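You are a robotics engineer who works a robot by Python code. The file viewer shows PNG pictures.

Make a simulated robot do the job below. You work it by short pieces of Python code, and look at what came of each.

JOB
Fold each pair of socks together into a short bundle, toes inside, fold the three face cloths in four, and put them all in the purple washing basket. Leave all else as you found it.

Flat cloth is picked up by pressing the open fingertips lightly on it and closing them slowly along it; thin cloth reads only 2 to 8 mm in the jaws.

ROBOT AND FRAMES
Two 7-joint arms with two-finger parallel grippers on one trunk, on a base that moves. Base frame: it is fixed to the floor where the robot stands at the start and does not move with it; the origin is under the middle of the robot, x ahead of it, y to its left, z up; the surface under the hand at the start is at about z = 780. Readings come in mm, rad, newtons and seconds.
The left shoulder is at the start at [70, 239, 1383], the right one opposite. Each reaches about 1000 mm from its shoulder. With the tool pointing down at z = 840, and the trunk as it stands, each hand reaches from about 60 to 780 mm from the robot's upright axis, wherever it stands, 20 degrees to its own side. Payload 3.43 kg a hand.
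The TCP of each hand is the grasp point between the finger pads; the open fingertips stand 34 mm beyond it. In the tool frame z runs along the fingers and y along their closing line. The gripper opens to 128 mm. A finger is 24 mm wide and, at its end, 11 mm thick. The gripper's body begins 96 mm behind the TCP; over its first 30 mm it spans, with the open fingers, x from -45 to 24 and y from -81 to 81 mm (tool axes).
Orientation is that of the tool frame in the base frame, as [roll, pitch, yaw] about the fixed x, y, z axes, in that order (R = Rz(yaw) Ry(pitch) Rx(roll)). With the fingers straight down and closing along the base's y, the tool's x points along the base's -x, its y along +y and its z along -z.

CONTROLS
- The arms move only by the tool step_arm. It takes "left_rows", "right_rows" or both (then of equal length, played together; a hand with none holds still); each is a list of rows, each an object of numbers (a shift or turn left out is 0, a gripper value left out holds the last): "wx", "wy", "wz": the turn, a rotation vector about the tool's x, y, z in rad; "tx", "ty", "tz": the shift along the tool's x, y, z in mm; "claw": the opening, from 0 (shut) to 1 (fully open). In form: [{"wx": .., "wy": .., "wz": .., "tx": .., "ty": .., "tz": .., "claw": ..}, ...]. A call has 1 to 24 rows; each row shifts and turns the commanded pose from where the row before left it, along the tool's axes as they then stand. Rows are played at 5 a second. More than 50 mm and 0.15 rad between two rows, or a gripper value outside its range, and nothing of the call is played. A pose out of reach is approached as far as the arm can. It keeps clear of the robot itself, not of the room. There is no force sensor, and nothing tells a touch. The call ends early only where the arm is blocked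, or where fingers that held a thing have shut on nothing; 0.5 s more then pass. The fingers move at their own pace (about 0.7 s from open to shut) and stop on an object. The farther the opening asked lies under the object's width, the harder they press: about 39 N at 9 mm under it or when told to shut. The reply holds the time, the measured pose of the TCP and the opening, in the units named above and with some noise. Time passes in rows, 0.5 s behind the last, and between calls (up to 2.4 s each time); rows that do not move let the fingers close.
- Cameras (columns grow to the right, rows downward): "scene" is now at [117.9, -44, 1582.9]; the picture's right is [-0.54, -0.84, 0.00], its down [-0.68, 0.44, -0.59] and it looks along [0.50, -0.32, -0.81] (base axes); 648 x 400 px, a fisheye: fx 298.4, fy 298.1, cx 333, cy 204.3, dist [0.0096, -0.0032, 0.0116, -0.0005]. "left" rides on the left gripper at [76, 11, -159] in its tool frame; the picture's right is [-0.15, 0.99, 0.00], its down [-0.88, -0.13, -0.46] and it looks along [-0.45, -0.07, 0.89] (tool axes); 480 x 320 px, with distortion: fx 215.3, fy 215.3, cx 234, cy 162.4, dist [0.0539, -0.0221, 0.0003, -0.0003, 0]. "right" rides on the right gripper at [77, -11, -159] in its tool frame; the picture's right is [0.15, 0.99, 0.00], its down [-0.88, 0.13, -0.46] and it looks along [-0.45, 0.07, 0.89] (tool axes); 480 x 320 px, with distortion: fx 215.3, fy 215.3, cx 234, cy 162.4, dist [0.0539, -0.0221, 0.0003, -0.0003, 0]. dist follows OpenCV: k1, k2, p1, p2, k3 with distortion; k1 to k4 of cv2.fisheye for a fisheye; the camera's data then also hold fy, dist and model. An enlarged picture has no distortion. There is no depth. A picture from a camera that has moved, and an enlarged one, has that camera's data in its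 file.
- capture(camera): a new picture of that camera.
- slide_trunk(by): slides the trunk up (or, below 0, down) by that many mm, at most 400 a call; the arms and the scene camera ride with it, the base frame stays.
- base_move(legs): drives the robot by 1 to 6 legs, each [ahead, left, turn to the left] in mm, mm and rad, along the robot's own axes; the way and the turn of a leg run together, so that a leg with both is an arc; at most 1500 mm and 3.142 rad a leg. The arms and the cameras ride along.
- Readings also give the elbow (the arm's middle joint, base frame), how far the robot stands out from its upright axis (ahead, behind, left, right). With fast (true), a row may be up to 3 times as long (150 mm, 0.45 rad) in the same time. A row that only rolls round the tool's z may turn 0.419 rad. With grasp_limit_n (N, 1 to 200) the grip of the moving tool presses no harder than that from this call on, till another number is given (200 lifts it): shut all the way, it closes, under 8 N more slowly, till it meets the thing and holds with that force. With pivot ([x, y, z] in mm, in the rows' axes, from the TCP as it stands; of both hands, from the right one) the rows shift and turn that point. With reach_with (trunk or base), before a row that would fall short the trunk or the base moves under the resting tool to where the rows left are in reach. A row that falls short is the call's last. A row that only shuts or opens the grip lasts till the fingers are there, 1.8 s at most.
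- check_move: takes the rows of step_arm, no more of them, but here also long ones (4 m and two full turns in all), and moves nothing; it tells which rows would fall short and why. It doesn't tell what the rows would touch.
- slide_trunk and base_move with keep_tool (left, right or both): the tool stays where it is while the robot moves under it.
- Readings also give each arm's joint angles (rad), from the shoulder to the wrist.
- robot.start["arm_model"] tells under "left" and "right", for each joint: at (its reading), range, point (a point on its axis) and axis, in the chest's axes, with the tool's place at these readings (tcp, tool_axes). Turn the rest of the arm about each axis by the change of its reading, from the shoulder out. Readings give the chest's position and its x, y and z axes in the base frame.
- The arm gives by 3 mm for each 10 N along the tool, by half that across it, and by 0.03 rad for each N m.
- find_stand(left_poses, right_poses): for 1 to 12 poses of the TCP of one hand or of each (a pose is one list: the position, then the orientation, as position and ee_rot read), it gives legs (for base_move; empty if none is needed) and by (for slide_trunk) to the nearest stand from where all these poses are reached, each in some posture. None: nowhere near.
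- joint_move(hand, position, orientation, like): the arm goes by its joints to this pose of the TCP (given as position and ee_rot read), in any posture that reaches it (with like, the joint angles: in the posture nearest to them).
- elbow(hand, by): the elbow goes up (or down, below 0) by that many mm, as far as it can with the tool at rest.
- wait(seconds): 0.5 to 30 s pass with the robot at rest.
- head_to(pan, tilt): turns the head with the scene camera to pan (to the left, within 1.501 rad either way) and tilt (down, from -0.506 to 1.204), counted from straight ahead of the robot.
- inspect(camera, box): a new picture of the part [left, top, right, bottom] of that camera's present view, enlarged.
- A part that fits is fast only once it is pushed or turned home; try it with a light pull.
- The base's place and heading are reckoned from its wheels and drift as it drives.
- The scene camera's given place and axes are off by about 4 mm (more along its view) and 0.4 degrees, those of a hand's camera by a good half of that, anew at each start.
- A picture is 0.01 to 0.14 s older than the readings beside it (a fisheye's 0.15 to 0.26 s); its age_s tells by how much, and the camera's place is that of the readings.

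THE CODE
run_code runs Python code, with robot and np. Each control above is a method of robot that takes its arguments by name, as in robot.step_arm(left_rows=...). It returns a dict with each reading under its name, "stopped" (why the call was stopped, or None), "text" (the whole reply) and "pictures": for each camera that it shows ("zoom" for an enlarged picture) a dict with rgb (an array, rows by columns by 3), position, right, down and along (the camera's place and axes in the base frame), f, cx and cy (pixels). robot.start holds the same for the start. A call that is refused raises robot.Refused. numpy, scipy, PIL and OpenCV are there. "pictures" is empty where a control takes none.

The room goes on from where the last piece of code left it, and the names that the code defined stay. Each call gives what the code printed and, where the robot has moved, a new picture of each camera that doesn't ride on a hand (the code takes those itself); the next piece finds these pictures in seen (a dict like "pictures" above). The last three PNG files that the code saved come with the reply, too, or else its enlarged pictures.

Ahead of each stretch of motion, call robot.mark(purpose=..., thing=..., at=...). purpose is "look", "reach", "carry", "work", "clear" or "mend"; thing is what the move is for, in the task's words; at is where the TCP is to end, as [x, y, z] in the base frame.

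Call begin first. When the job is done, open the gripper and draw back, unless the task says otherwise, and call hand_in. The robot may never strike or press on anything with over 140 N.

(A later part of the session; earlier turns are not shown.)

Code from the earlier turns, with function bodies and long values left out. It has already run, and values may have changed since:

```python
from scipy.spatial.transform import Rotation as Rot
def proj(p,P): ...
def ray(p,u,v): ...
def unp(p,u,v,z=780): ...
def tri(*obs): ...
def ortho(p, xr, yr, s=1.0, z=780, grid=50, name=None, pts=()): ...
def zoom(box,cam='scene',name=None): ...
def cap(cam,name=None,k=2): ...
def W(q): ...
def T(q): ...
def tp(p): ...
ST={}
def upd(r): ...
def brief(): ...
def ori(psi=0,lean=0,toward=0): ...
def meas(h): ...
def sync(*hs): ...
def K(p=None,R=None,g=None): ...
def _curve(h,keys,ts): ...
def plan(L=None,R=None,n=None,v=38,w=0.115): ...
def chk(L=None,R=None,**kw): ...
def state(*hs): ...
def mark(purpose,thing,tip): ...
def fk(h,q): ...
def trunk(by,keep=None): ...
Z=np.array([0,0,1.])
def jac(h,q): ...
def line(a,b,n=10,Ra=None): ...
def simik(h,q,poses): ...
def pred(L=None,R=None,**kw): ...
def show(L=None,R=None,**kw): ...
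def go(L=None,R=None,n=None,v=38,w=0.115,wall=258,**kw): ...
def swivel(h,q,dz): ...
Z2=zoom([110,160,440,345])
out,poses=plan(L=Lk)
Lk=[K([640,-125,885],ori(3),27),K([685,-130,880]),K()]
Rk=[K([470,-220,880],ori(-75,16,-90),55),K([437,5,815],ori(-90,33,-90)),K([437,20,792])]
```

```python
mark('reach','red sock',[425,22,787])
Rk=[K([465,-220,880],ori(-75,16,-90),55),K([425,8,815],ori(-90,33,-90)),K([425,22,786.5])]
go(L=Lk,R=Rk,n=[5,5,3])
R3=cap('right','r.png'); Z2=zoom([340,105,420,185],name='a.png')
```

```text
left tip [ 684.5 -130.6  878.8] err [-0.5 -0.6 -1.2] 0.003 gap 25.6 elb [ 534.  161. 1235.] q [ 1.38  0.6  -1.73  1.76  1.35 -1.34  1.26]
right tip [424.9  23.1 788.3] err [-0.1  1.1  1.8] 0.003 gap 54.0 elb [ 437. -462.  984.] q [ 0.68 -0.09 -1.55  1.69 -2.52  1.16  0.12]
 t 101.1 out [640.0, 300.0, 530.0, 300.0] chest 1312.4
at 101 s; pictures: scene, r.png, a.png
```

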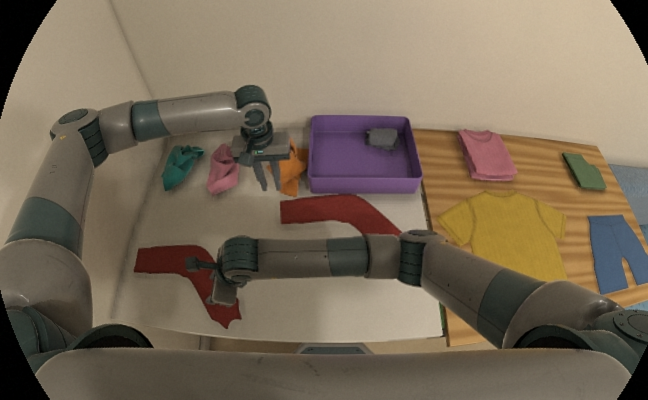

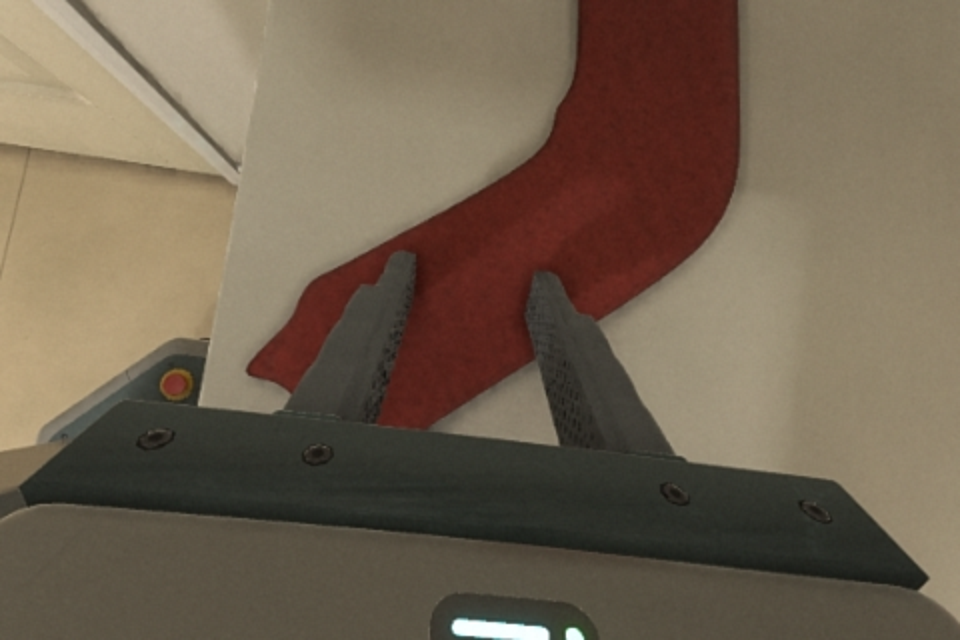

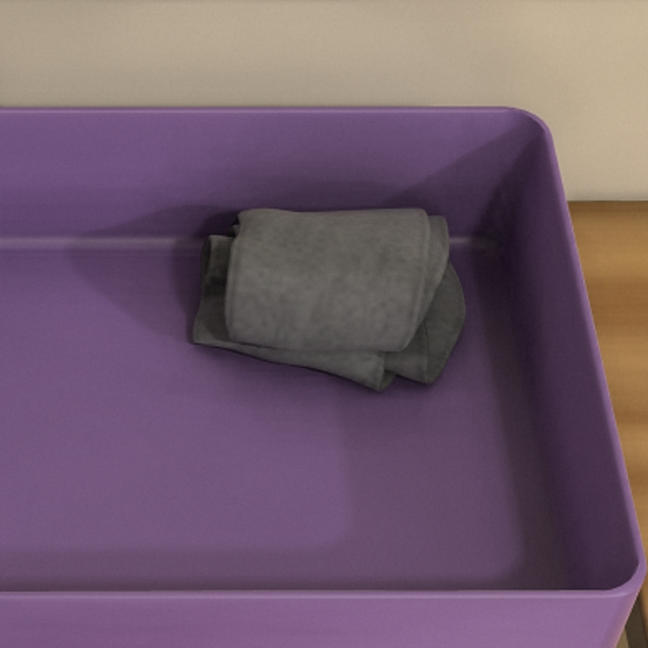

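```python
mark('carry','red sock',[440,-385,786])
go(R=[K([430,-130,786])],n=[8])
R3=cap('right','r.png')
```

```text
right tip [ 430.  -127.4  788.4] err [0.  2.6 2.4] 0.01 gap 54.0 elb [ 436. -614.  988.] q [ 0.69  0.27 -1.54  2.02 -2.5   1.14  0.1 ]
 t 103.2 out [630.0, 300.0, 530.0, 380.0] chest 1312.8
at 103 s; pictures: scene, r.png
```

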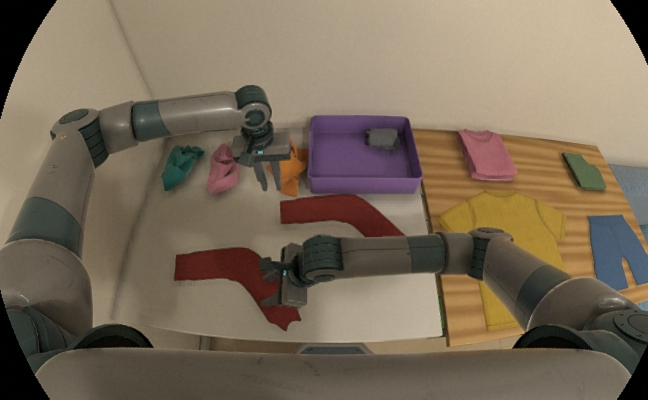

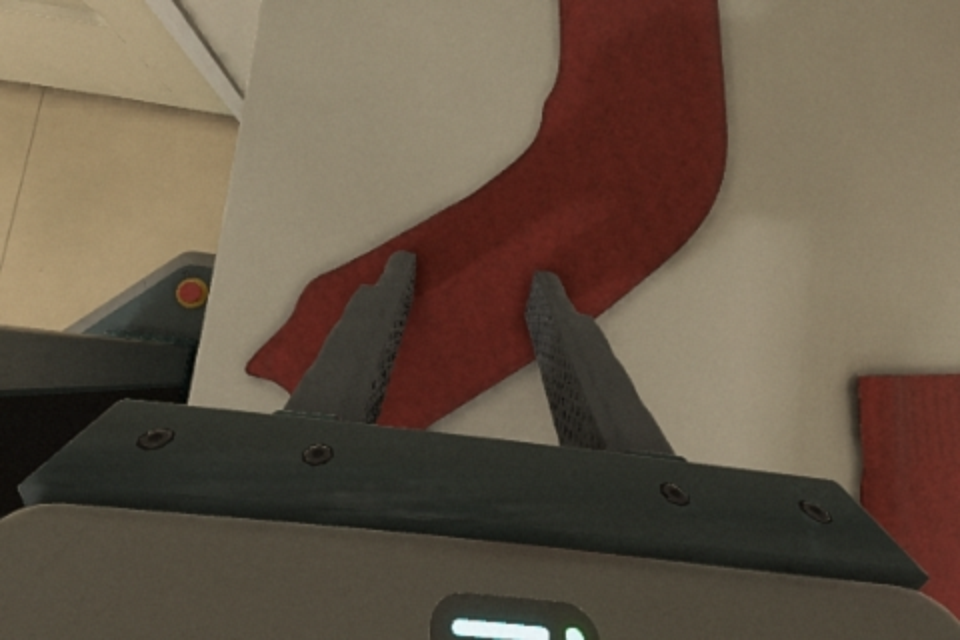

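```python
go(R=[K([445,-385,786.3])],n=[11])
mark('reach','other red sock',[548,-468,800])
Lk=[K(),K([672,-145,830]),K([668,-149,805],ori(6),27)]
Rk=[K([447,-395,820]),K([530,-455,835],ori(-52,6,-90),30),K([546,-468,805],ori(-46),28)]
go(L=Lk,R=Rk,n=[2,5,2])
R3=cap('right'); L3=cap('left')
ortho(tp(R3),(440,700),(-560,-300),3,z=782,name='a.png',grid=20); ortho(tp(L3),(560,780),(-340,-60),3,z=782,name='b.png',grid=20)
Z2=zoom([240,190,440,345]); ortho(tp(Z2),(290,740),(-560,-40),2,z=782,name='c.png');
```

```text
right tip [ 445.1 -384.   788.5] err [0.1 1.  2.2] 0.01 gap 54.0 elb [ 364. -850. 1103.] q [ 0.75  0.92 -1.58  2.23 -2.26  0.8  -0.23]
 t 105.8 out [630.0, 300.0, 530.0, 630.0] chest 1312.8
left tip [ 666.9 -150.7  804.1] err [-1.1 -1.7 -0.9] 0.007 gap 25.6 elb [ 534.  140. 1191.] q [ 1.26  0.54 -1.78  1.71  1.23 -1.26  1.36]
right tip [ 545.2 -468.8  803.8] err [-0.8 -0.8 -1.2] 0.004 gap 29.0 elb [ 481. -789. 1169.] q [ 1.16  0.72 -1.77  2.1  -2.09  1.34 -0.87]
 t 108.8 out [620.0, 300.0, 510.0, 570.0] chest 1312.6
at 109 s; pictures: scene, a.png, b.png, c.png
```

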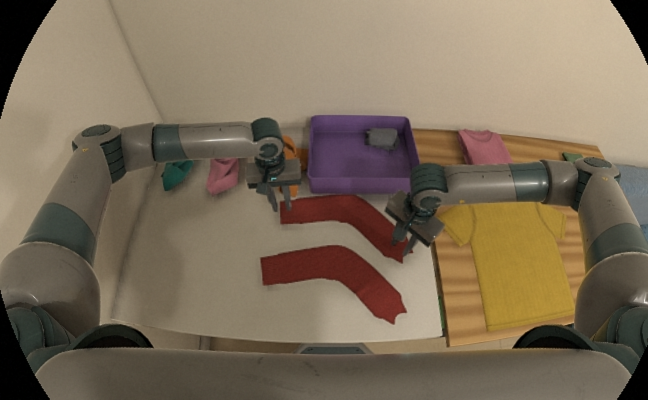

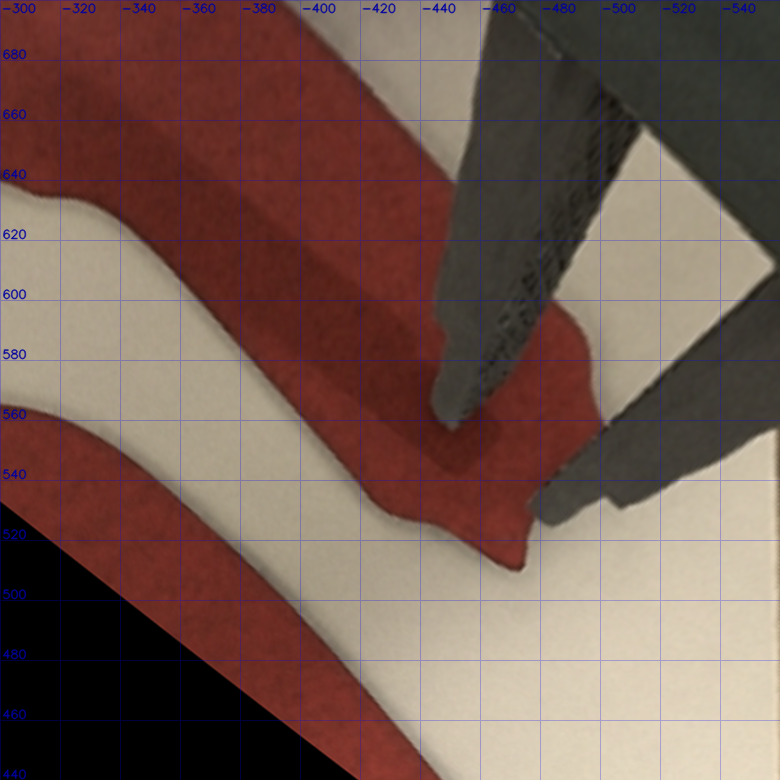

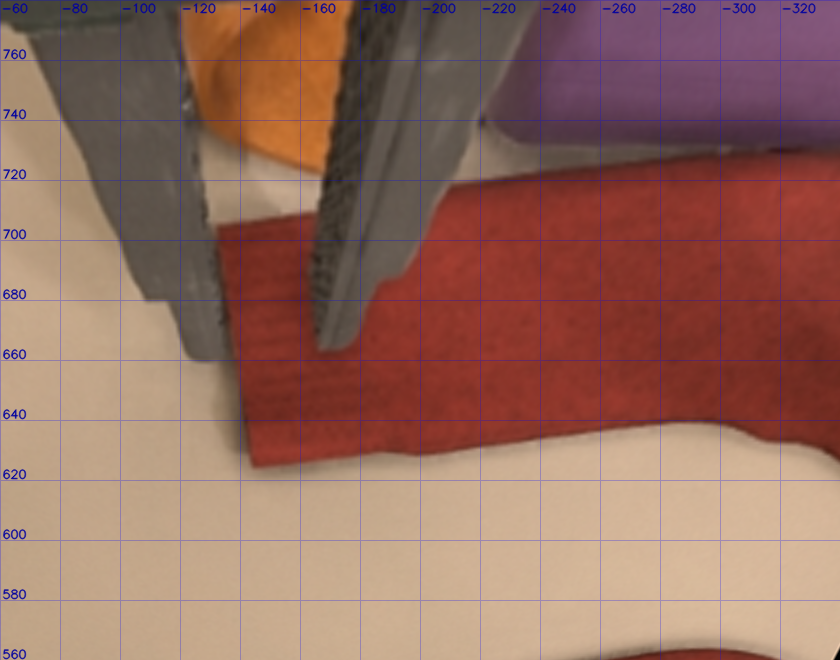

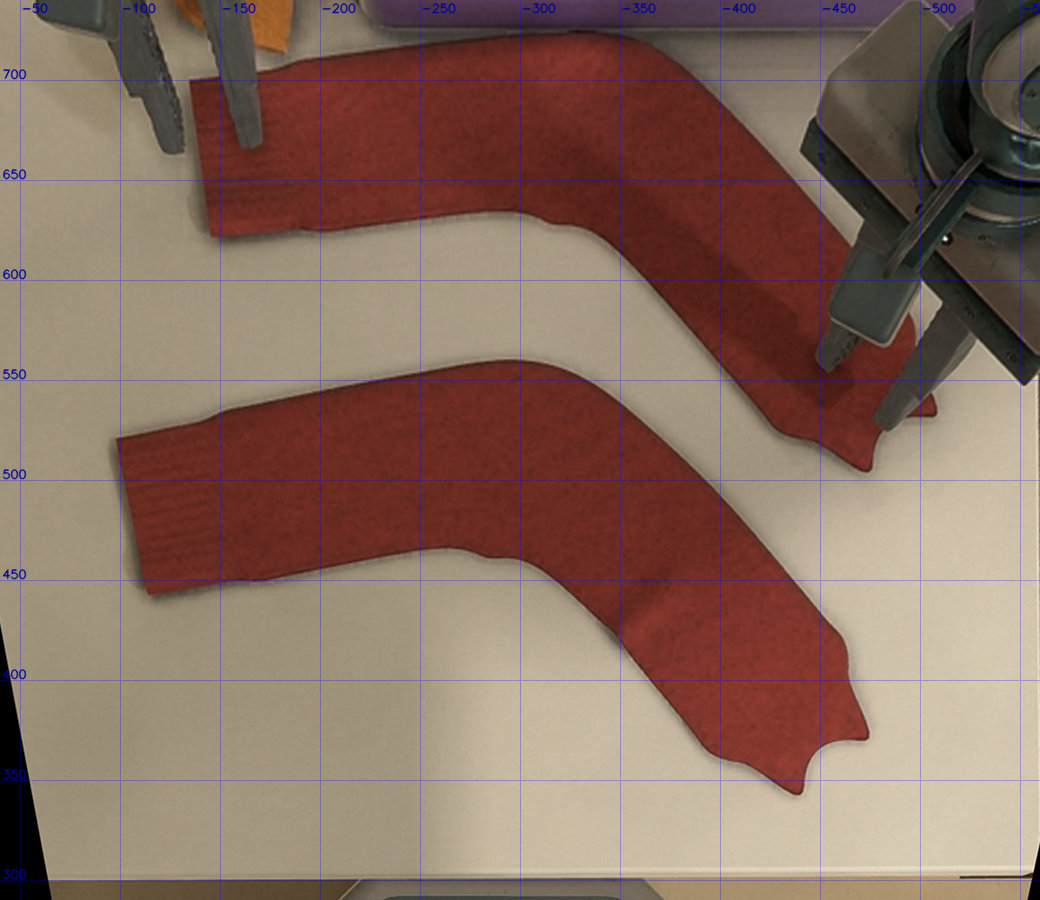

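```python
mark('reach','other red sock',[547,-470,780])
go(L=[K([667,-154,780.5],ori(7))],R=[K([547.5,-469.5,780.5],ori(-46))],n=[3],quiet=True)
mark('work','other red sock',[554,-463,780])
go(L=[K([668,-164,780],None,0),K()],R=[K([554.5,-462.5,780],None,0),K()],n=[4,1])
L3=cap('left','l.png'); R3=cap('right','r.png')
```

```text
left tip [ 667.5 -165.1  782.1] err [-0.5 -1.1  2.1] 0.004 gap 1.5 elb [ 536.  124. 1175.] q [ 1.23  0.5  -1.78  1.66  1.21 -1.24  1.38]
right tip [ 553.8 -463.4  782.1] err [-0.7 -0.9  2.1] 0.007 gap 2.7 elb [ 484. -778. 1160.] q [ 1.14  0.69 -1.79  2.03 -2.11  1.29 -0.89]
 t 111.7 out [620.0, 300.0, 490.0, 560.0] chest 1313.1
at 112 s; pictures: scene, l.png, r.png
```

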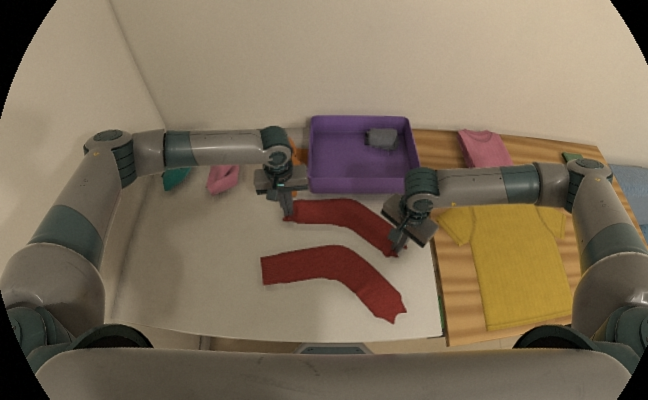

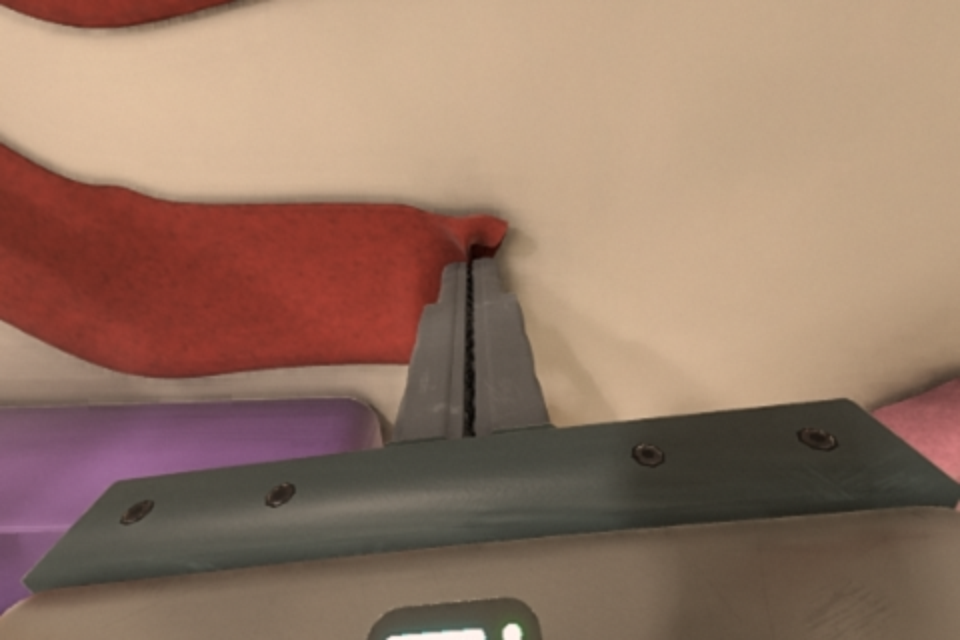

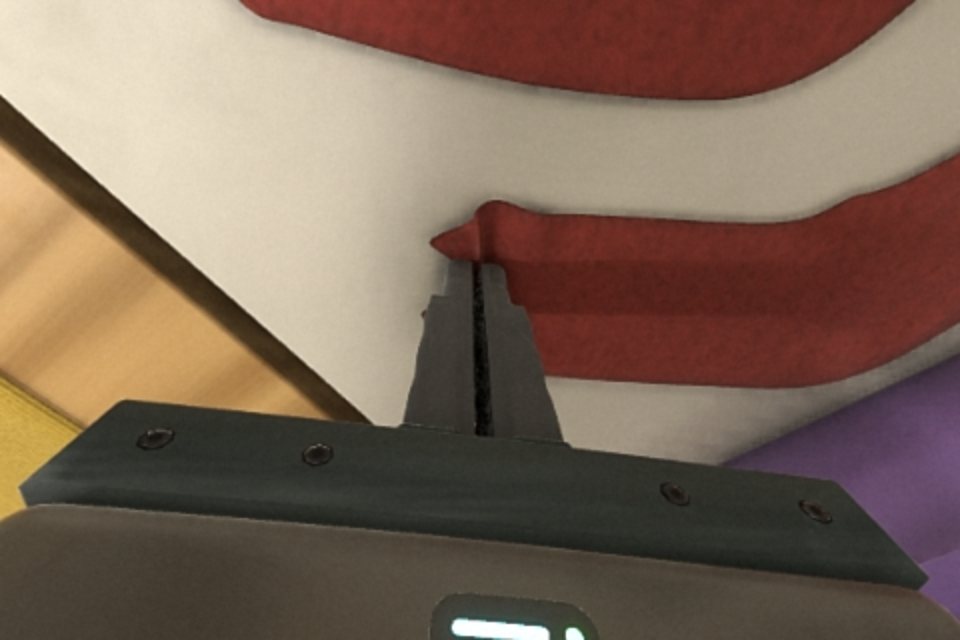

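```python
tl=np.array([490,-133,0.]); tr=np.array([391,-429,0.]); nrm=np.array([0.948,-0.318,0])
mark('carry','other red sock',tl+795*Z)
Lk=[K([650,-165,835],ori(8)),K(tl+68*nrm+888*Z,ori(10))]
Rk=[K([538,-457,835],ori(-46)),K(tr+68*nrm+888*Z,ori(-45))]
go(L=Lk,R=Rk,n=[4,5])
L3=cap('left','l.png'); R3=cap('right','r.png'); Z2=zoom([245,180,425,340],name='a.png')
```

```text
left tip [ 553.9 -155.7  886.4] err [-0.5 -1.1 -1.6] 0.005 gap 1.5 elb [ 523.  176. 1222.] q [ 1.34  0.63 -1.76  2.17  1.22 -1.41  1.76]
right tip [ 455. -451.  887.] err [-0.4 -0.4 -1. ] 0.009 gap 2.5 elb [ 493. -784. 1190.] q [ 1.23  0.7  -1.76  2.46 -2.06  1.53 -0.56]
 t 114.0 out [520.0, 300.0, 540.0, 570.0] chest 1312.9
at 116 s; pictures: scene, l.png, r.png, a.png
```

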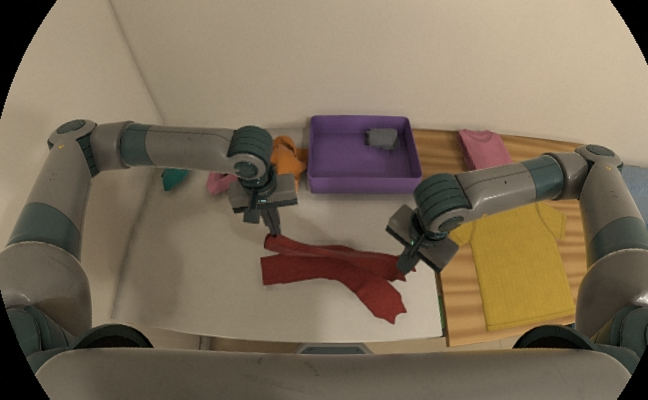

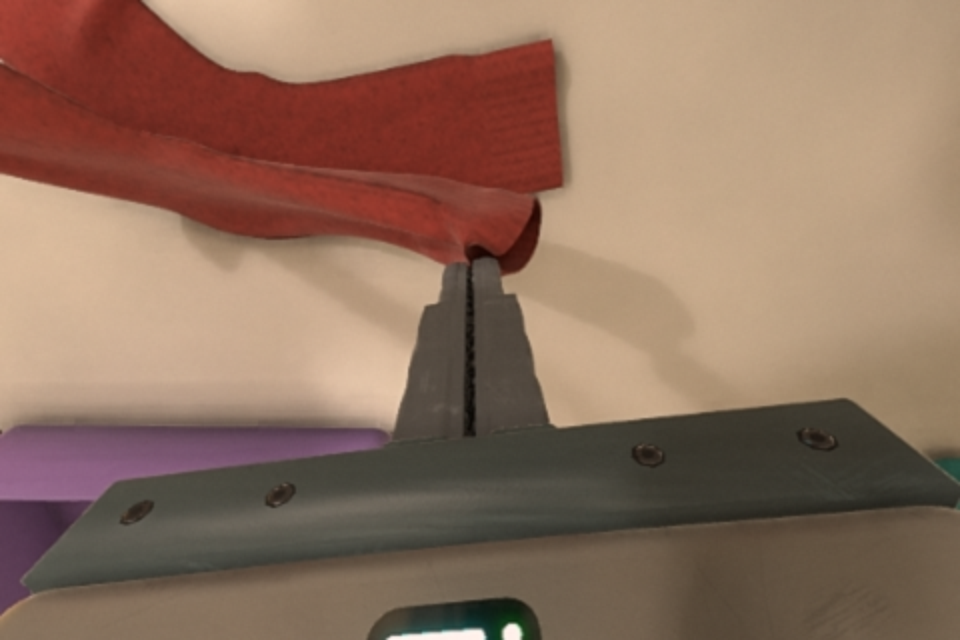

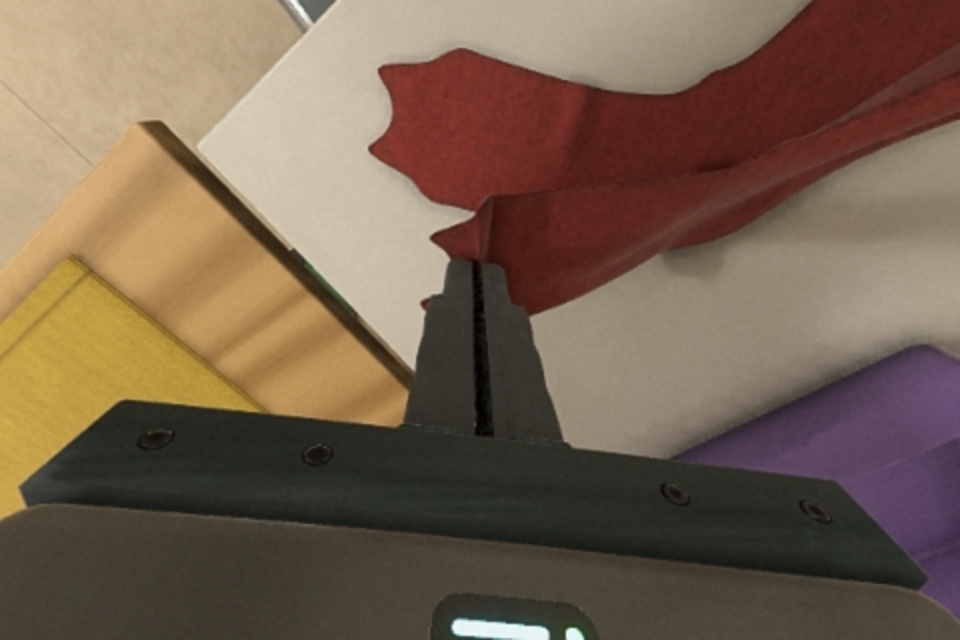

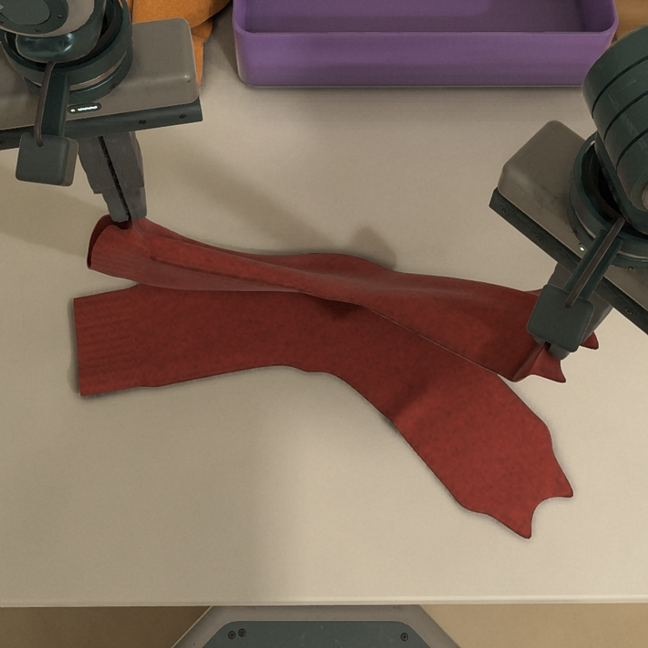

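```python
Lk=[K(tl+42*nrm+855*Z),K(tl-14*nrm+828*Z),K(tl-10*nrm+812*Z),K(tl-1*nrm+797*Z)]
Rk=[K(tr+46*nrm+852*Z),K(tr+14*nrm+818*Z),K(tr+4*nrm+803*Z),K(tr+795*Z)]
go(L=Lk,R=Rk,n=[3,4,2,2])
L3=cap('left','l.png'); R3=cap('right','r.png'); Z2=zoom([245,180,425,340],name='a.png')
```

```text
left tip [ 488.3 -133.3  795.4] err [-0.7 -0.6 -1.6] 0.006 gap 1.5 elb [ 489.  192. 1161.] q [ 1.15  0.68 -1.88  2.22  0.95 -1.34  1.84]
right tip [ 390.1 -428.9  793.4] err [-0.9  0.1 -1.6] 0.004 gap 2.5 elb [ 472. -753. 1105.] q [ 1.    0.61 -1.9   2.41 -2.38  1.52 -0.46]
 t 122.5 out [480.0, 300.0, 560.0, 540.0] chest 1313.2
at 123 s; pictures: scene, l.png, r.png, a.png
```

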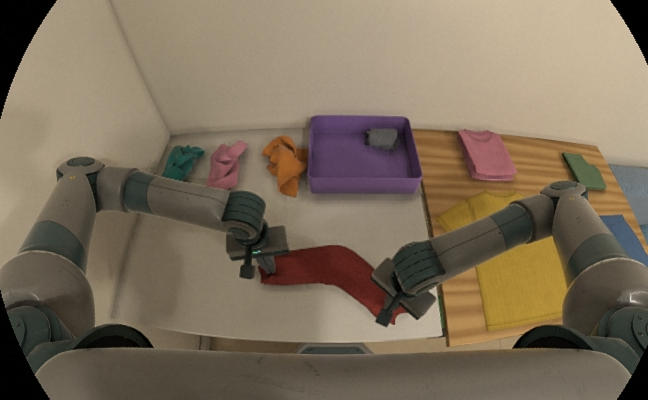

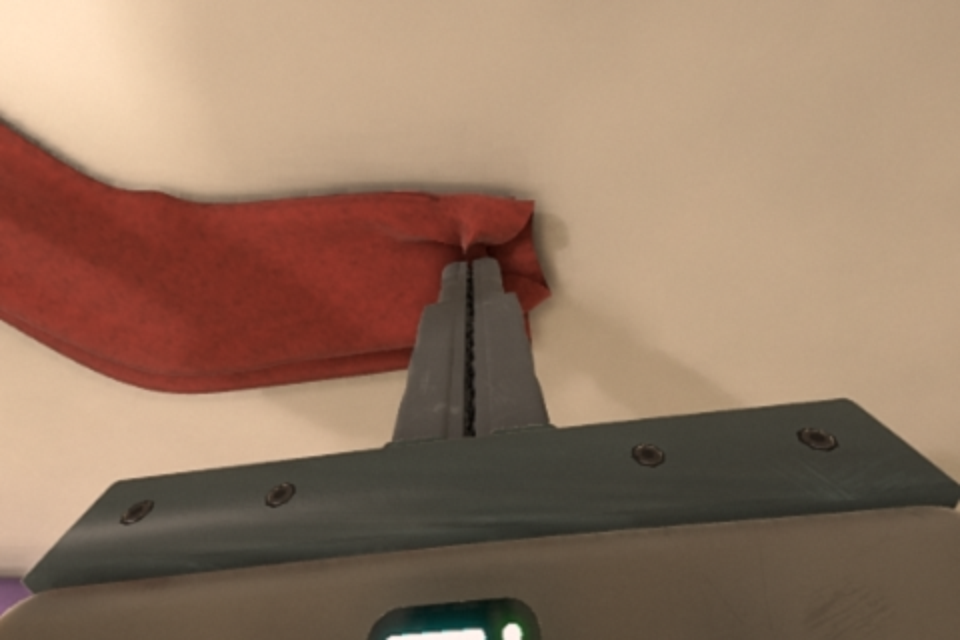

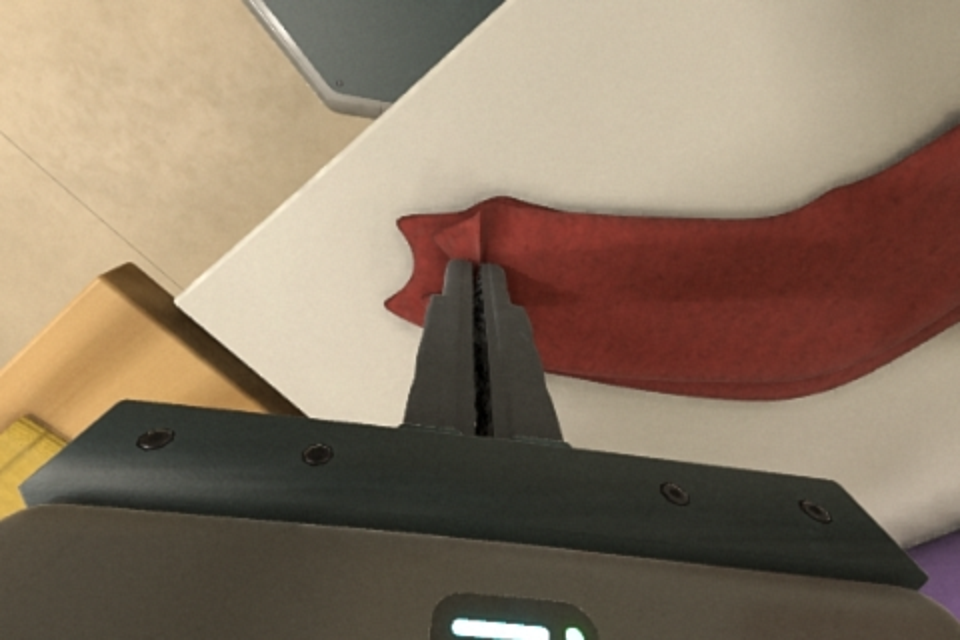

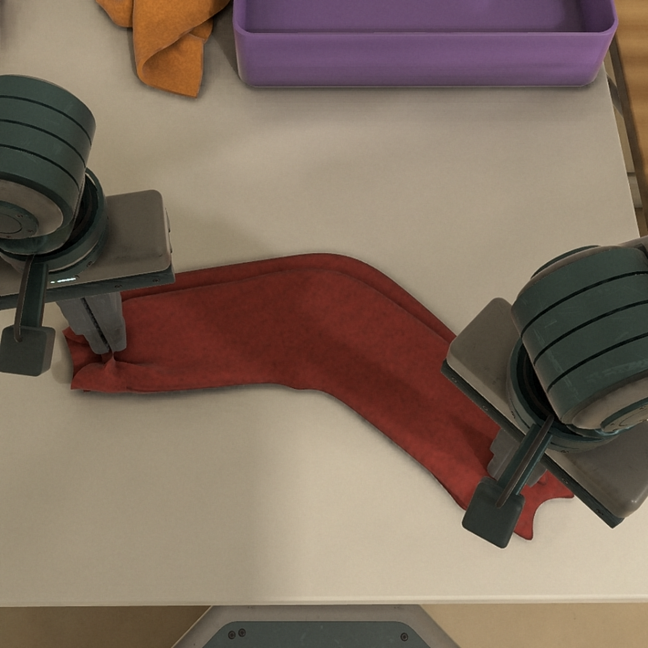

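```python
mark('clear','other red sock',[590,-70,870])
Lk=[K([489,-126,797],None,26),K([495,-120,830]),K([590,-70,870],ori(8))]
Rk=[K([385,-436,797],None,32),K([383,-438,808]),K()]
go(L=Lk,R=Rk,n=[3,2,3])
R3=cap('right','r.png'); ortho(tp(R3),(300,560),(-520,-260),3,z=784,name='a.png',grid=20)
Z2=zoom([245,200,425,340]); ortho(tp(Z2),(300,620),(-520,-60),2,z=784,name='c.png',grid=20);
```

```text
left tip [589.2 -70.9 868.6] err [-0.8 -0.9 -1.4] 0.006 gap 26.5 elb [ 479.  237. 1235.] q [ 1.35  0.81 -1.79  2.08  1.24 -1.31  1.47]
right tip [ 382.1 -438.4  806.4] err [-0.9 -0.4 -1.6] 0.004 gap 31.5 elb [ 469. -762. 1110.] q [ 1.01  0.64 -1.9   2.46 -2.37  1.55 -0.44]
 t 125.8 out [540.0, 300.0, 600.0, 550.0] chest 1312.0
at 126 s; pictures: scene, r.png, a.png, c.png
```

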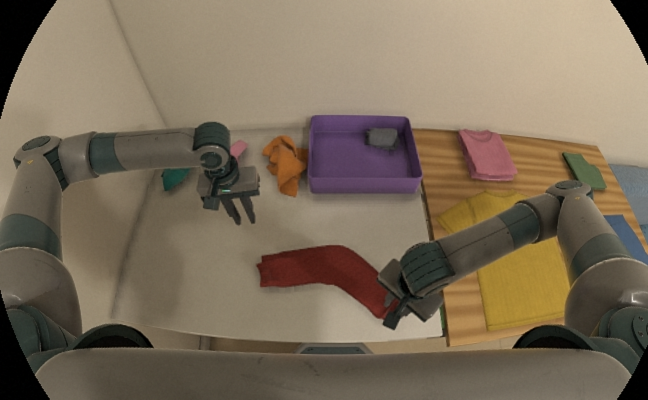

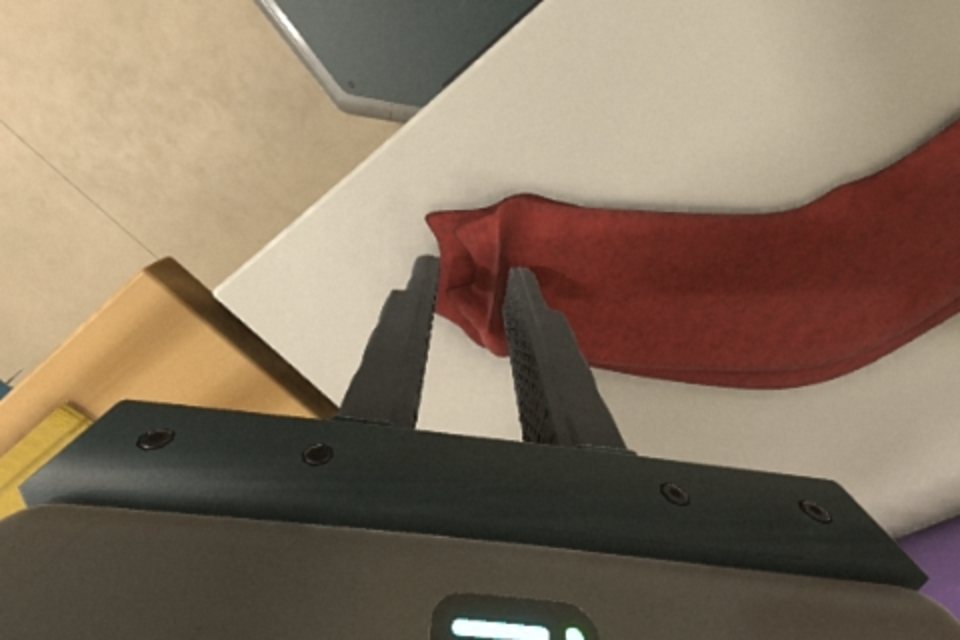

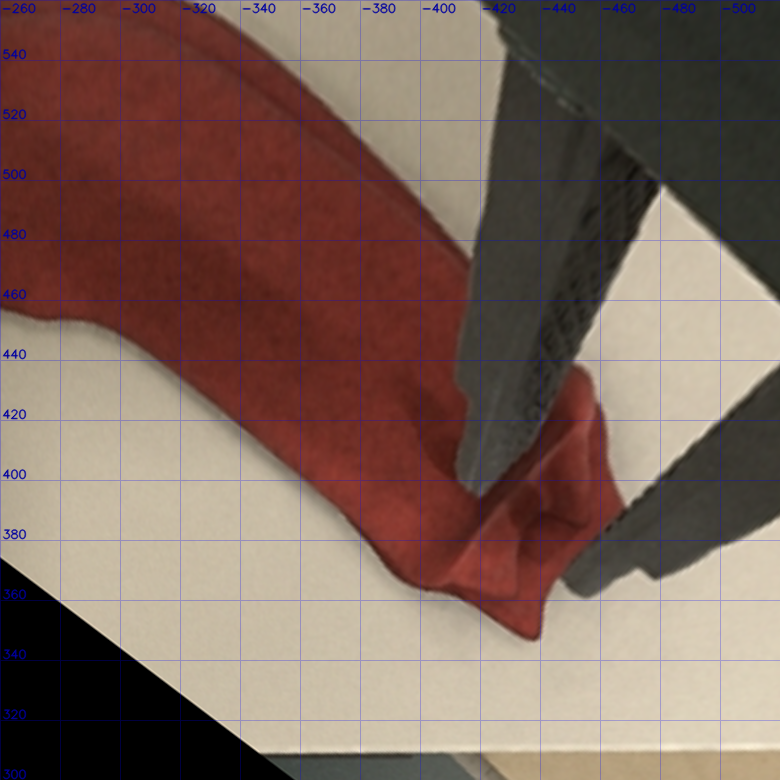

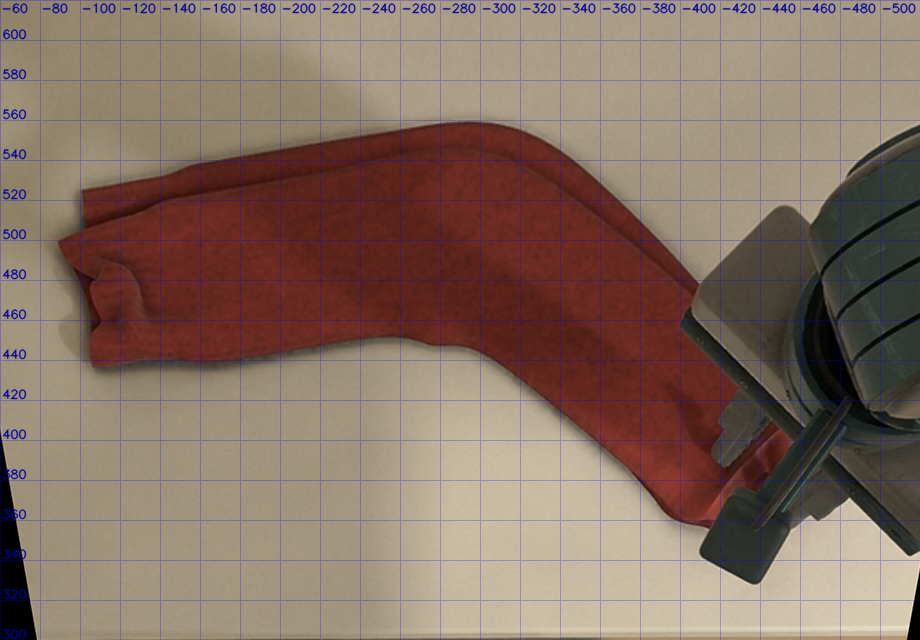

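```python
dF=np.array([0.66,0.75,0]); notch=np.array([371,-449,0.]); c=notch+23*dF
mark('reach','toes of the red socks',c+781*Z)
go(R=[K(c+780.5*Z,ori(-42,2,-131),38)],n=[3],quiet=True)
mark('work','toes of the red socks',[490,-309,803])
go(R=[K(c+16*dF+780.5*Z,None,0),K()],n=[5,1])
R3=cap('right','r.png')
Rk=[K([408,-407,825],ori(-42,2,49)),K([442,-368,856],ori(-41,10,49)),K([476,-327,840],ori(-40,17,50)),K([490,-309,803],ori(-39,20,51))]
if ST['right_finger_gap']>4 and show(R=Rk,n=[3,3,3,3]):
    go(R=Rk,n=[3,3,3,3])
    R4=cap('right','r2.png'); Z2=zoom([245,200,425,340]); ortho(tp(Z2),(300,620),(-520,-60),2,z=784,name='c.png',grid=20);
```

```text
right tip [ 395.5 -420.2  783.3] err [-1.2 -0.5  2.8] 0.003 gap 4.0 elb [ 469. -752. 1099.] q [ 0.98  0.61 -1.91  2.39 -2.43  1.49 -0.52]
 t 128.5 out [540.0, 300.0, 600.0, 540.0] chest 1312.0
at 129 s; pictures: scene, r.png
```

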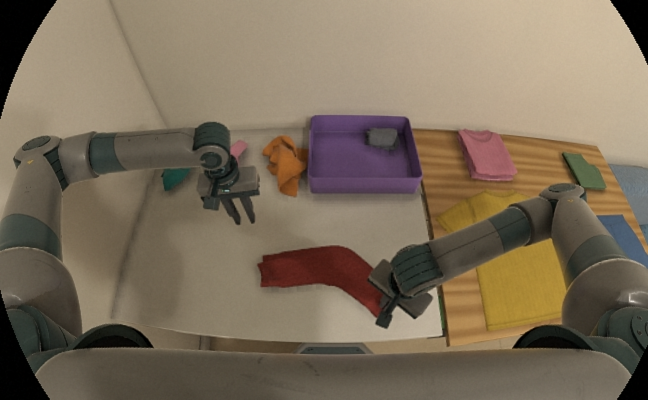

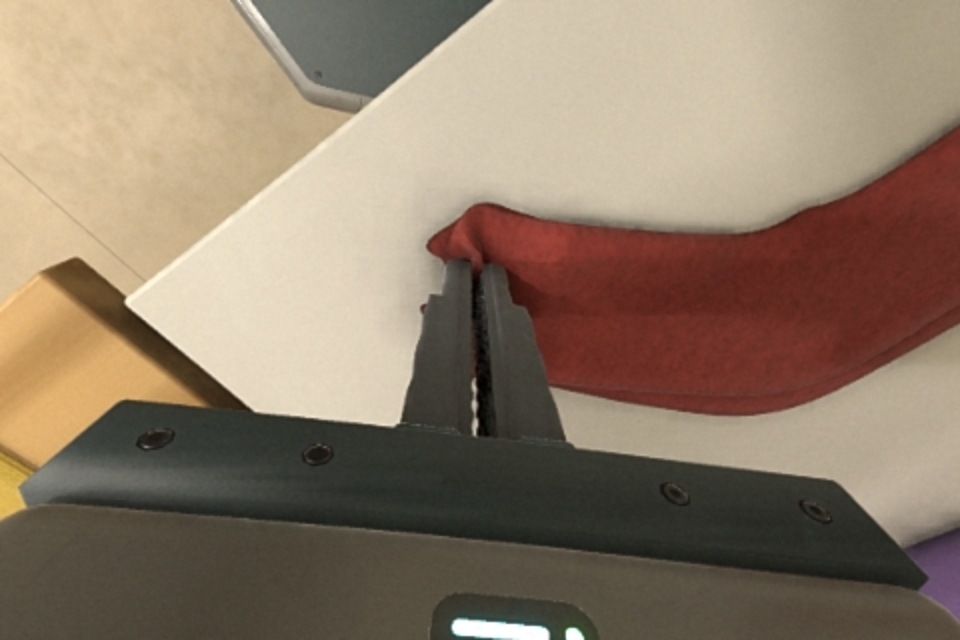

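```python
if show(R=Rk,n=[3,3,3,3]):
    go(R=Rk[:2],n=[3,3])
    R4=cap('right','r2.png'); Z2=zoom([300,230,425,340],name='a.png'); L3=cap('left','l.png')
```

```text
right elbow v -746.0 -568.0 zmin 1108.0 end [ 555. -568. 1131.] q end [ 1.15  0.17 -1.78  1.77 -1.8   1.65 -0.78] |q|max [1.19 0.6  1.89 2.4  2.37 1.66 0.78]
rows 12 every row is in reach
right tip [ 441.8 -367.4  855.3] err [-0.2  0.6 -0.7] 0.012 gap 3.8 elb [ 544. -663. 1149.] q [ 1.17  0.39 -1.76  2.23 -1.93  1.63 -0.53]
 t 130.5 out [540.0, 300.0, 600.0, 440.0] chest 1313.0
at 131 s; pictures: scene, r2.png, a.png, l.png
```

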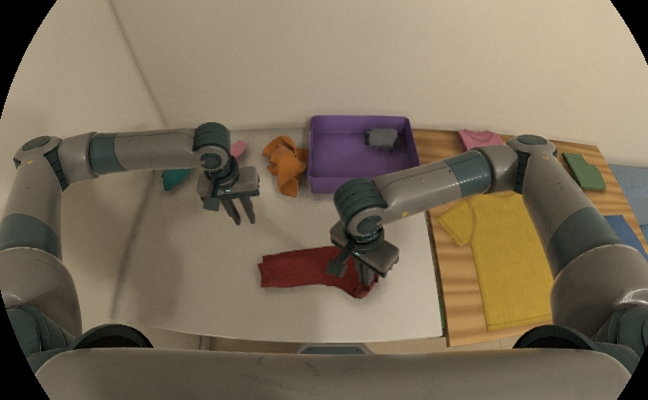

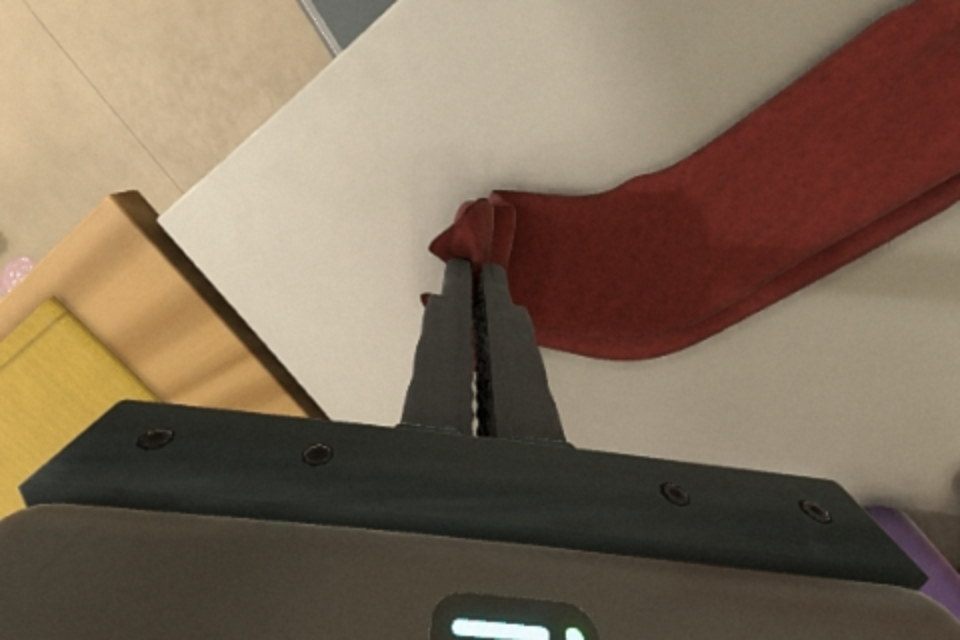

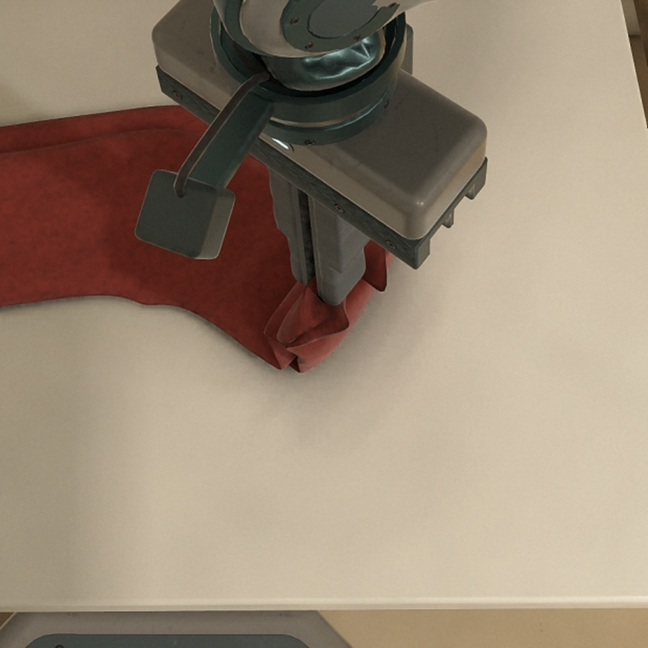

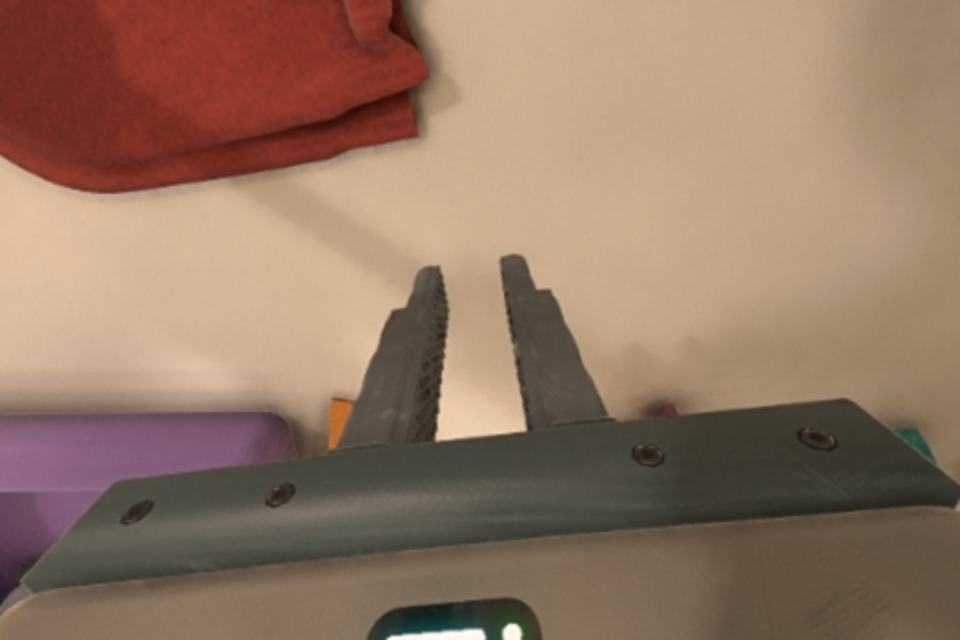

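```python
go(R=[K([474,-327,840],ori(-40,17,50)),K([487,-309,802],ori(-39,20,51)),K([490,-305,803],None,32)],n=[3,3,2],quiet=True)
mark('reach','toe fold of the red socks',[450,-353,815])
go(R=[K([497,-297,838],ori(-39,14,51)),K([452,-351,825],ori(-41,4,-131),36)],n=[2,4])
R3=cap('right','r.png'); ortho(tp(R3),(360,600),(-460,-200),3,z=786,name='a.png',grid=20)
Z2=zoom([245,200,425,340]); ortho(tp(Z2),(300,620),(-520,-60),2,z=784,name='c.png',grid=20);
```

```text
right tip [ 451.3 -350.8  823.8] err [-0.7  0.2 -1.2] 0.008 gap 34.9 elb [ 519. -693. 1124.] q [ 1.09  0.46 -1.81  2.3  -2.26  1.5  -0.52]
 t 134.7 out [540.0, 300.0, 600.0, 470.0] chest 1313.0
at 135 s; pictures: scene, r.png, a.png, c.png
```

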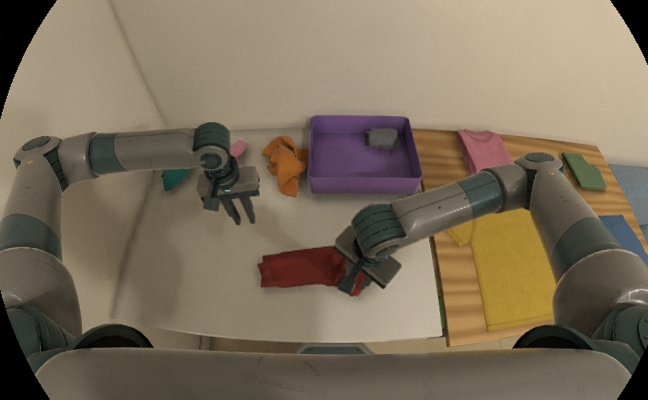

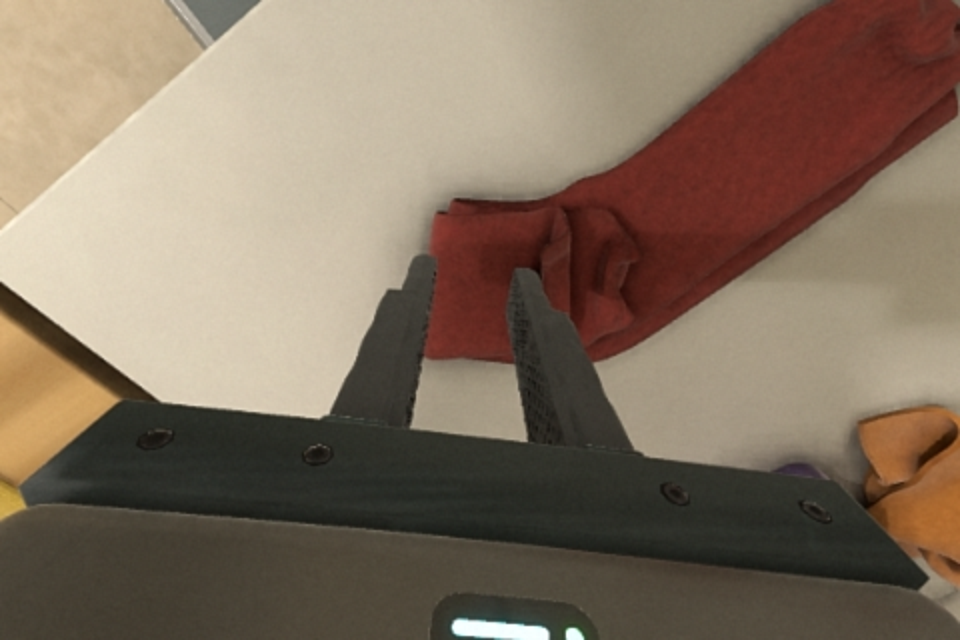

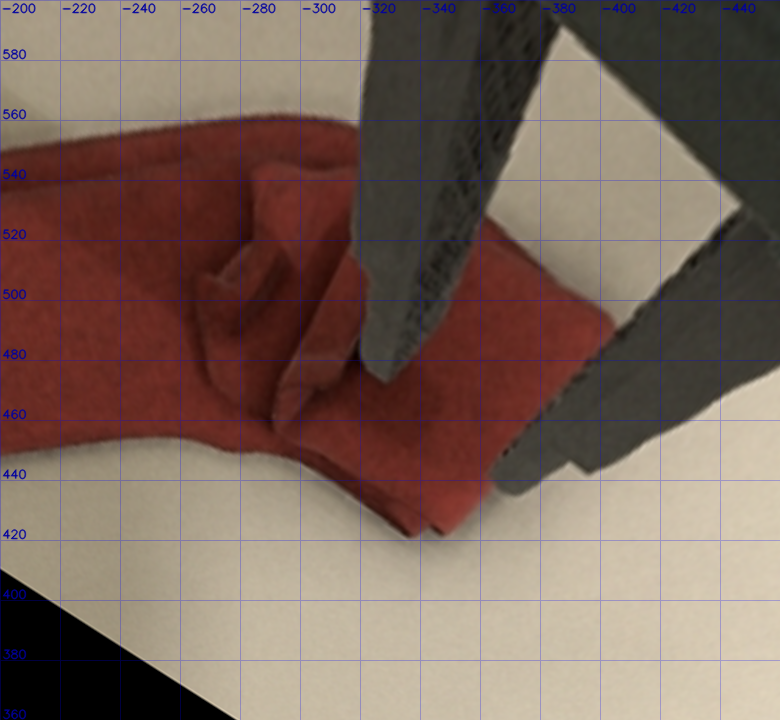

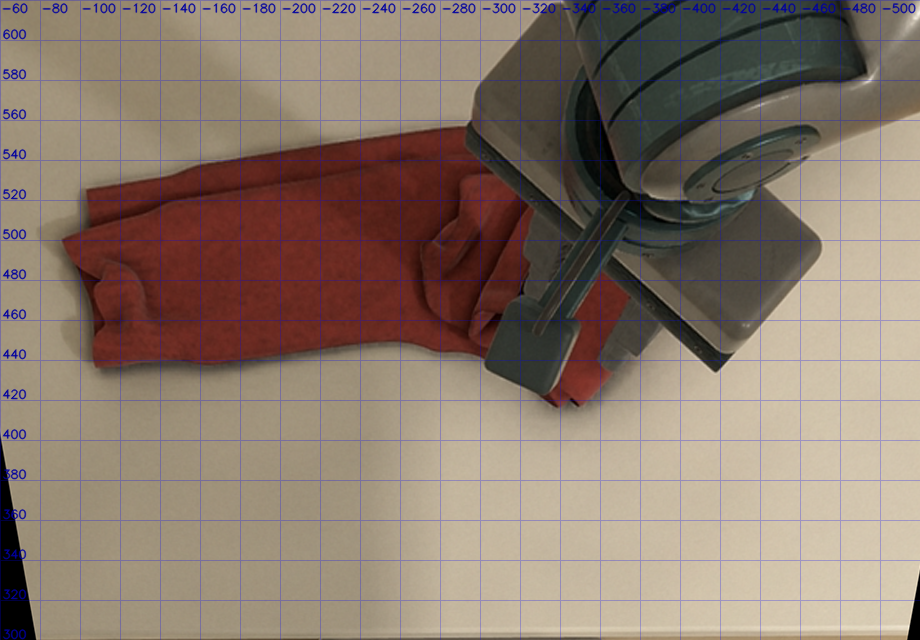

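```python
c=np.array([455,-374,0.])+12.5*dF
go(R=[K(c+800*Z,ori(-40,6,-131),36),K(c+782*Z)],n=[2,2])
mark('work','red sock bundle',[497,-213,806])
go(R=[K(c+13*dF+782*Z,None,0),K()],n=[5,1])
Rk=[K([482,-338,825],ori(-33,2,55)),K([495,-290,866],ori(-18,9,72)),K([497,-238,848],ori(-3,16,87)),K([497,-211,806],ori(5,20,95))]
Lk=[K([640,-55,885]),K([690,-40,895]),K([710,-30,900]),K()]
R3=cap('right','r.png')
if ST['right_finger_gap']>4.5 and show(L=Lk,R=Rk,n=[3,3,3,3]):
    go(L=Lk,R=Rk,n=[3,3,3,3])
    R4=cap('right','r2.png'); Z2=zoom([245,200,425,340]); ortho(tp(Z2),(380,620),(-420,-60),2.5,z=784,name='c.png',grid=20);
```

```text
right tip [ 462.8 -364.2  784.9] err [-0.4  0.4  2.9] 0.01 gap 34.6 elb [ 500. -716. 1111.] q [ 1.04  0.52 -1.85  2.24 -2.37  1.4  -0.6 ]
 t 135.9 out [540.0, 300.0, 600.0, 500.0] chest 1313.3
right tip [ 470.7 -355.3  785.9] err [-1.1 -0.4  3.9] 0.006 gap 7.3 elb [ 505. -706. 1111.] q [ 1.05  0.49 -1.84  2.21 -2.35  1.41 -0.61]
 t 137.3 out [540.0, 300.0, 600.0, 490.0] chest 1313.1
left elbow v 222.0 237.0 zmin 1239.0 end [ 498.  222. 1259.] q end [ 1.43  0.76 -1.74  1.71  1.43 -1.33  1.12] |q|max [1.43 0.8  1.78 2.04 1.43 1.33 1.43]
right elbow v -694.0 -433.0 zmin 1122.0 end [ 559. -433. 1164.] q end [ 1.23 -0.15 -1.93  1.63 -1.86  1.64 -1.34] |q|max [1.29 0.47 1.93 2.19 2.27 1.65 1.34]
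rows 12 every row is in reach
left tip [709.5 -30.9 899. ] err [-0.5 -0.9 -1. ] 0.006 gap 26.5 elb [ 498.  220. 1263.] q [ 1.43  0.76 -1.75  1.72  1.43 -1.31  1.12]
right tip [ 497.5 -211.1  804.6] err [ 0.5 -0.1 -1.4] 0.003 gap 6.3 elb [ 559. -436. 1162.] q [ 1.23 -0.15 -1.94  1.63 -1.87  1.64 -1.33]
 t 140.8 out [660.0, 300.0, 590.0, 310.0] chest 1313.4
at 142 s; pictures: scene, r.png, r2.png, c.png
```

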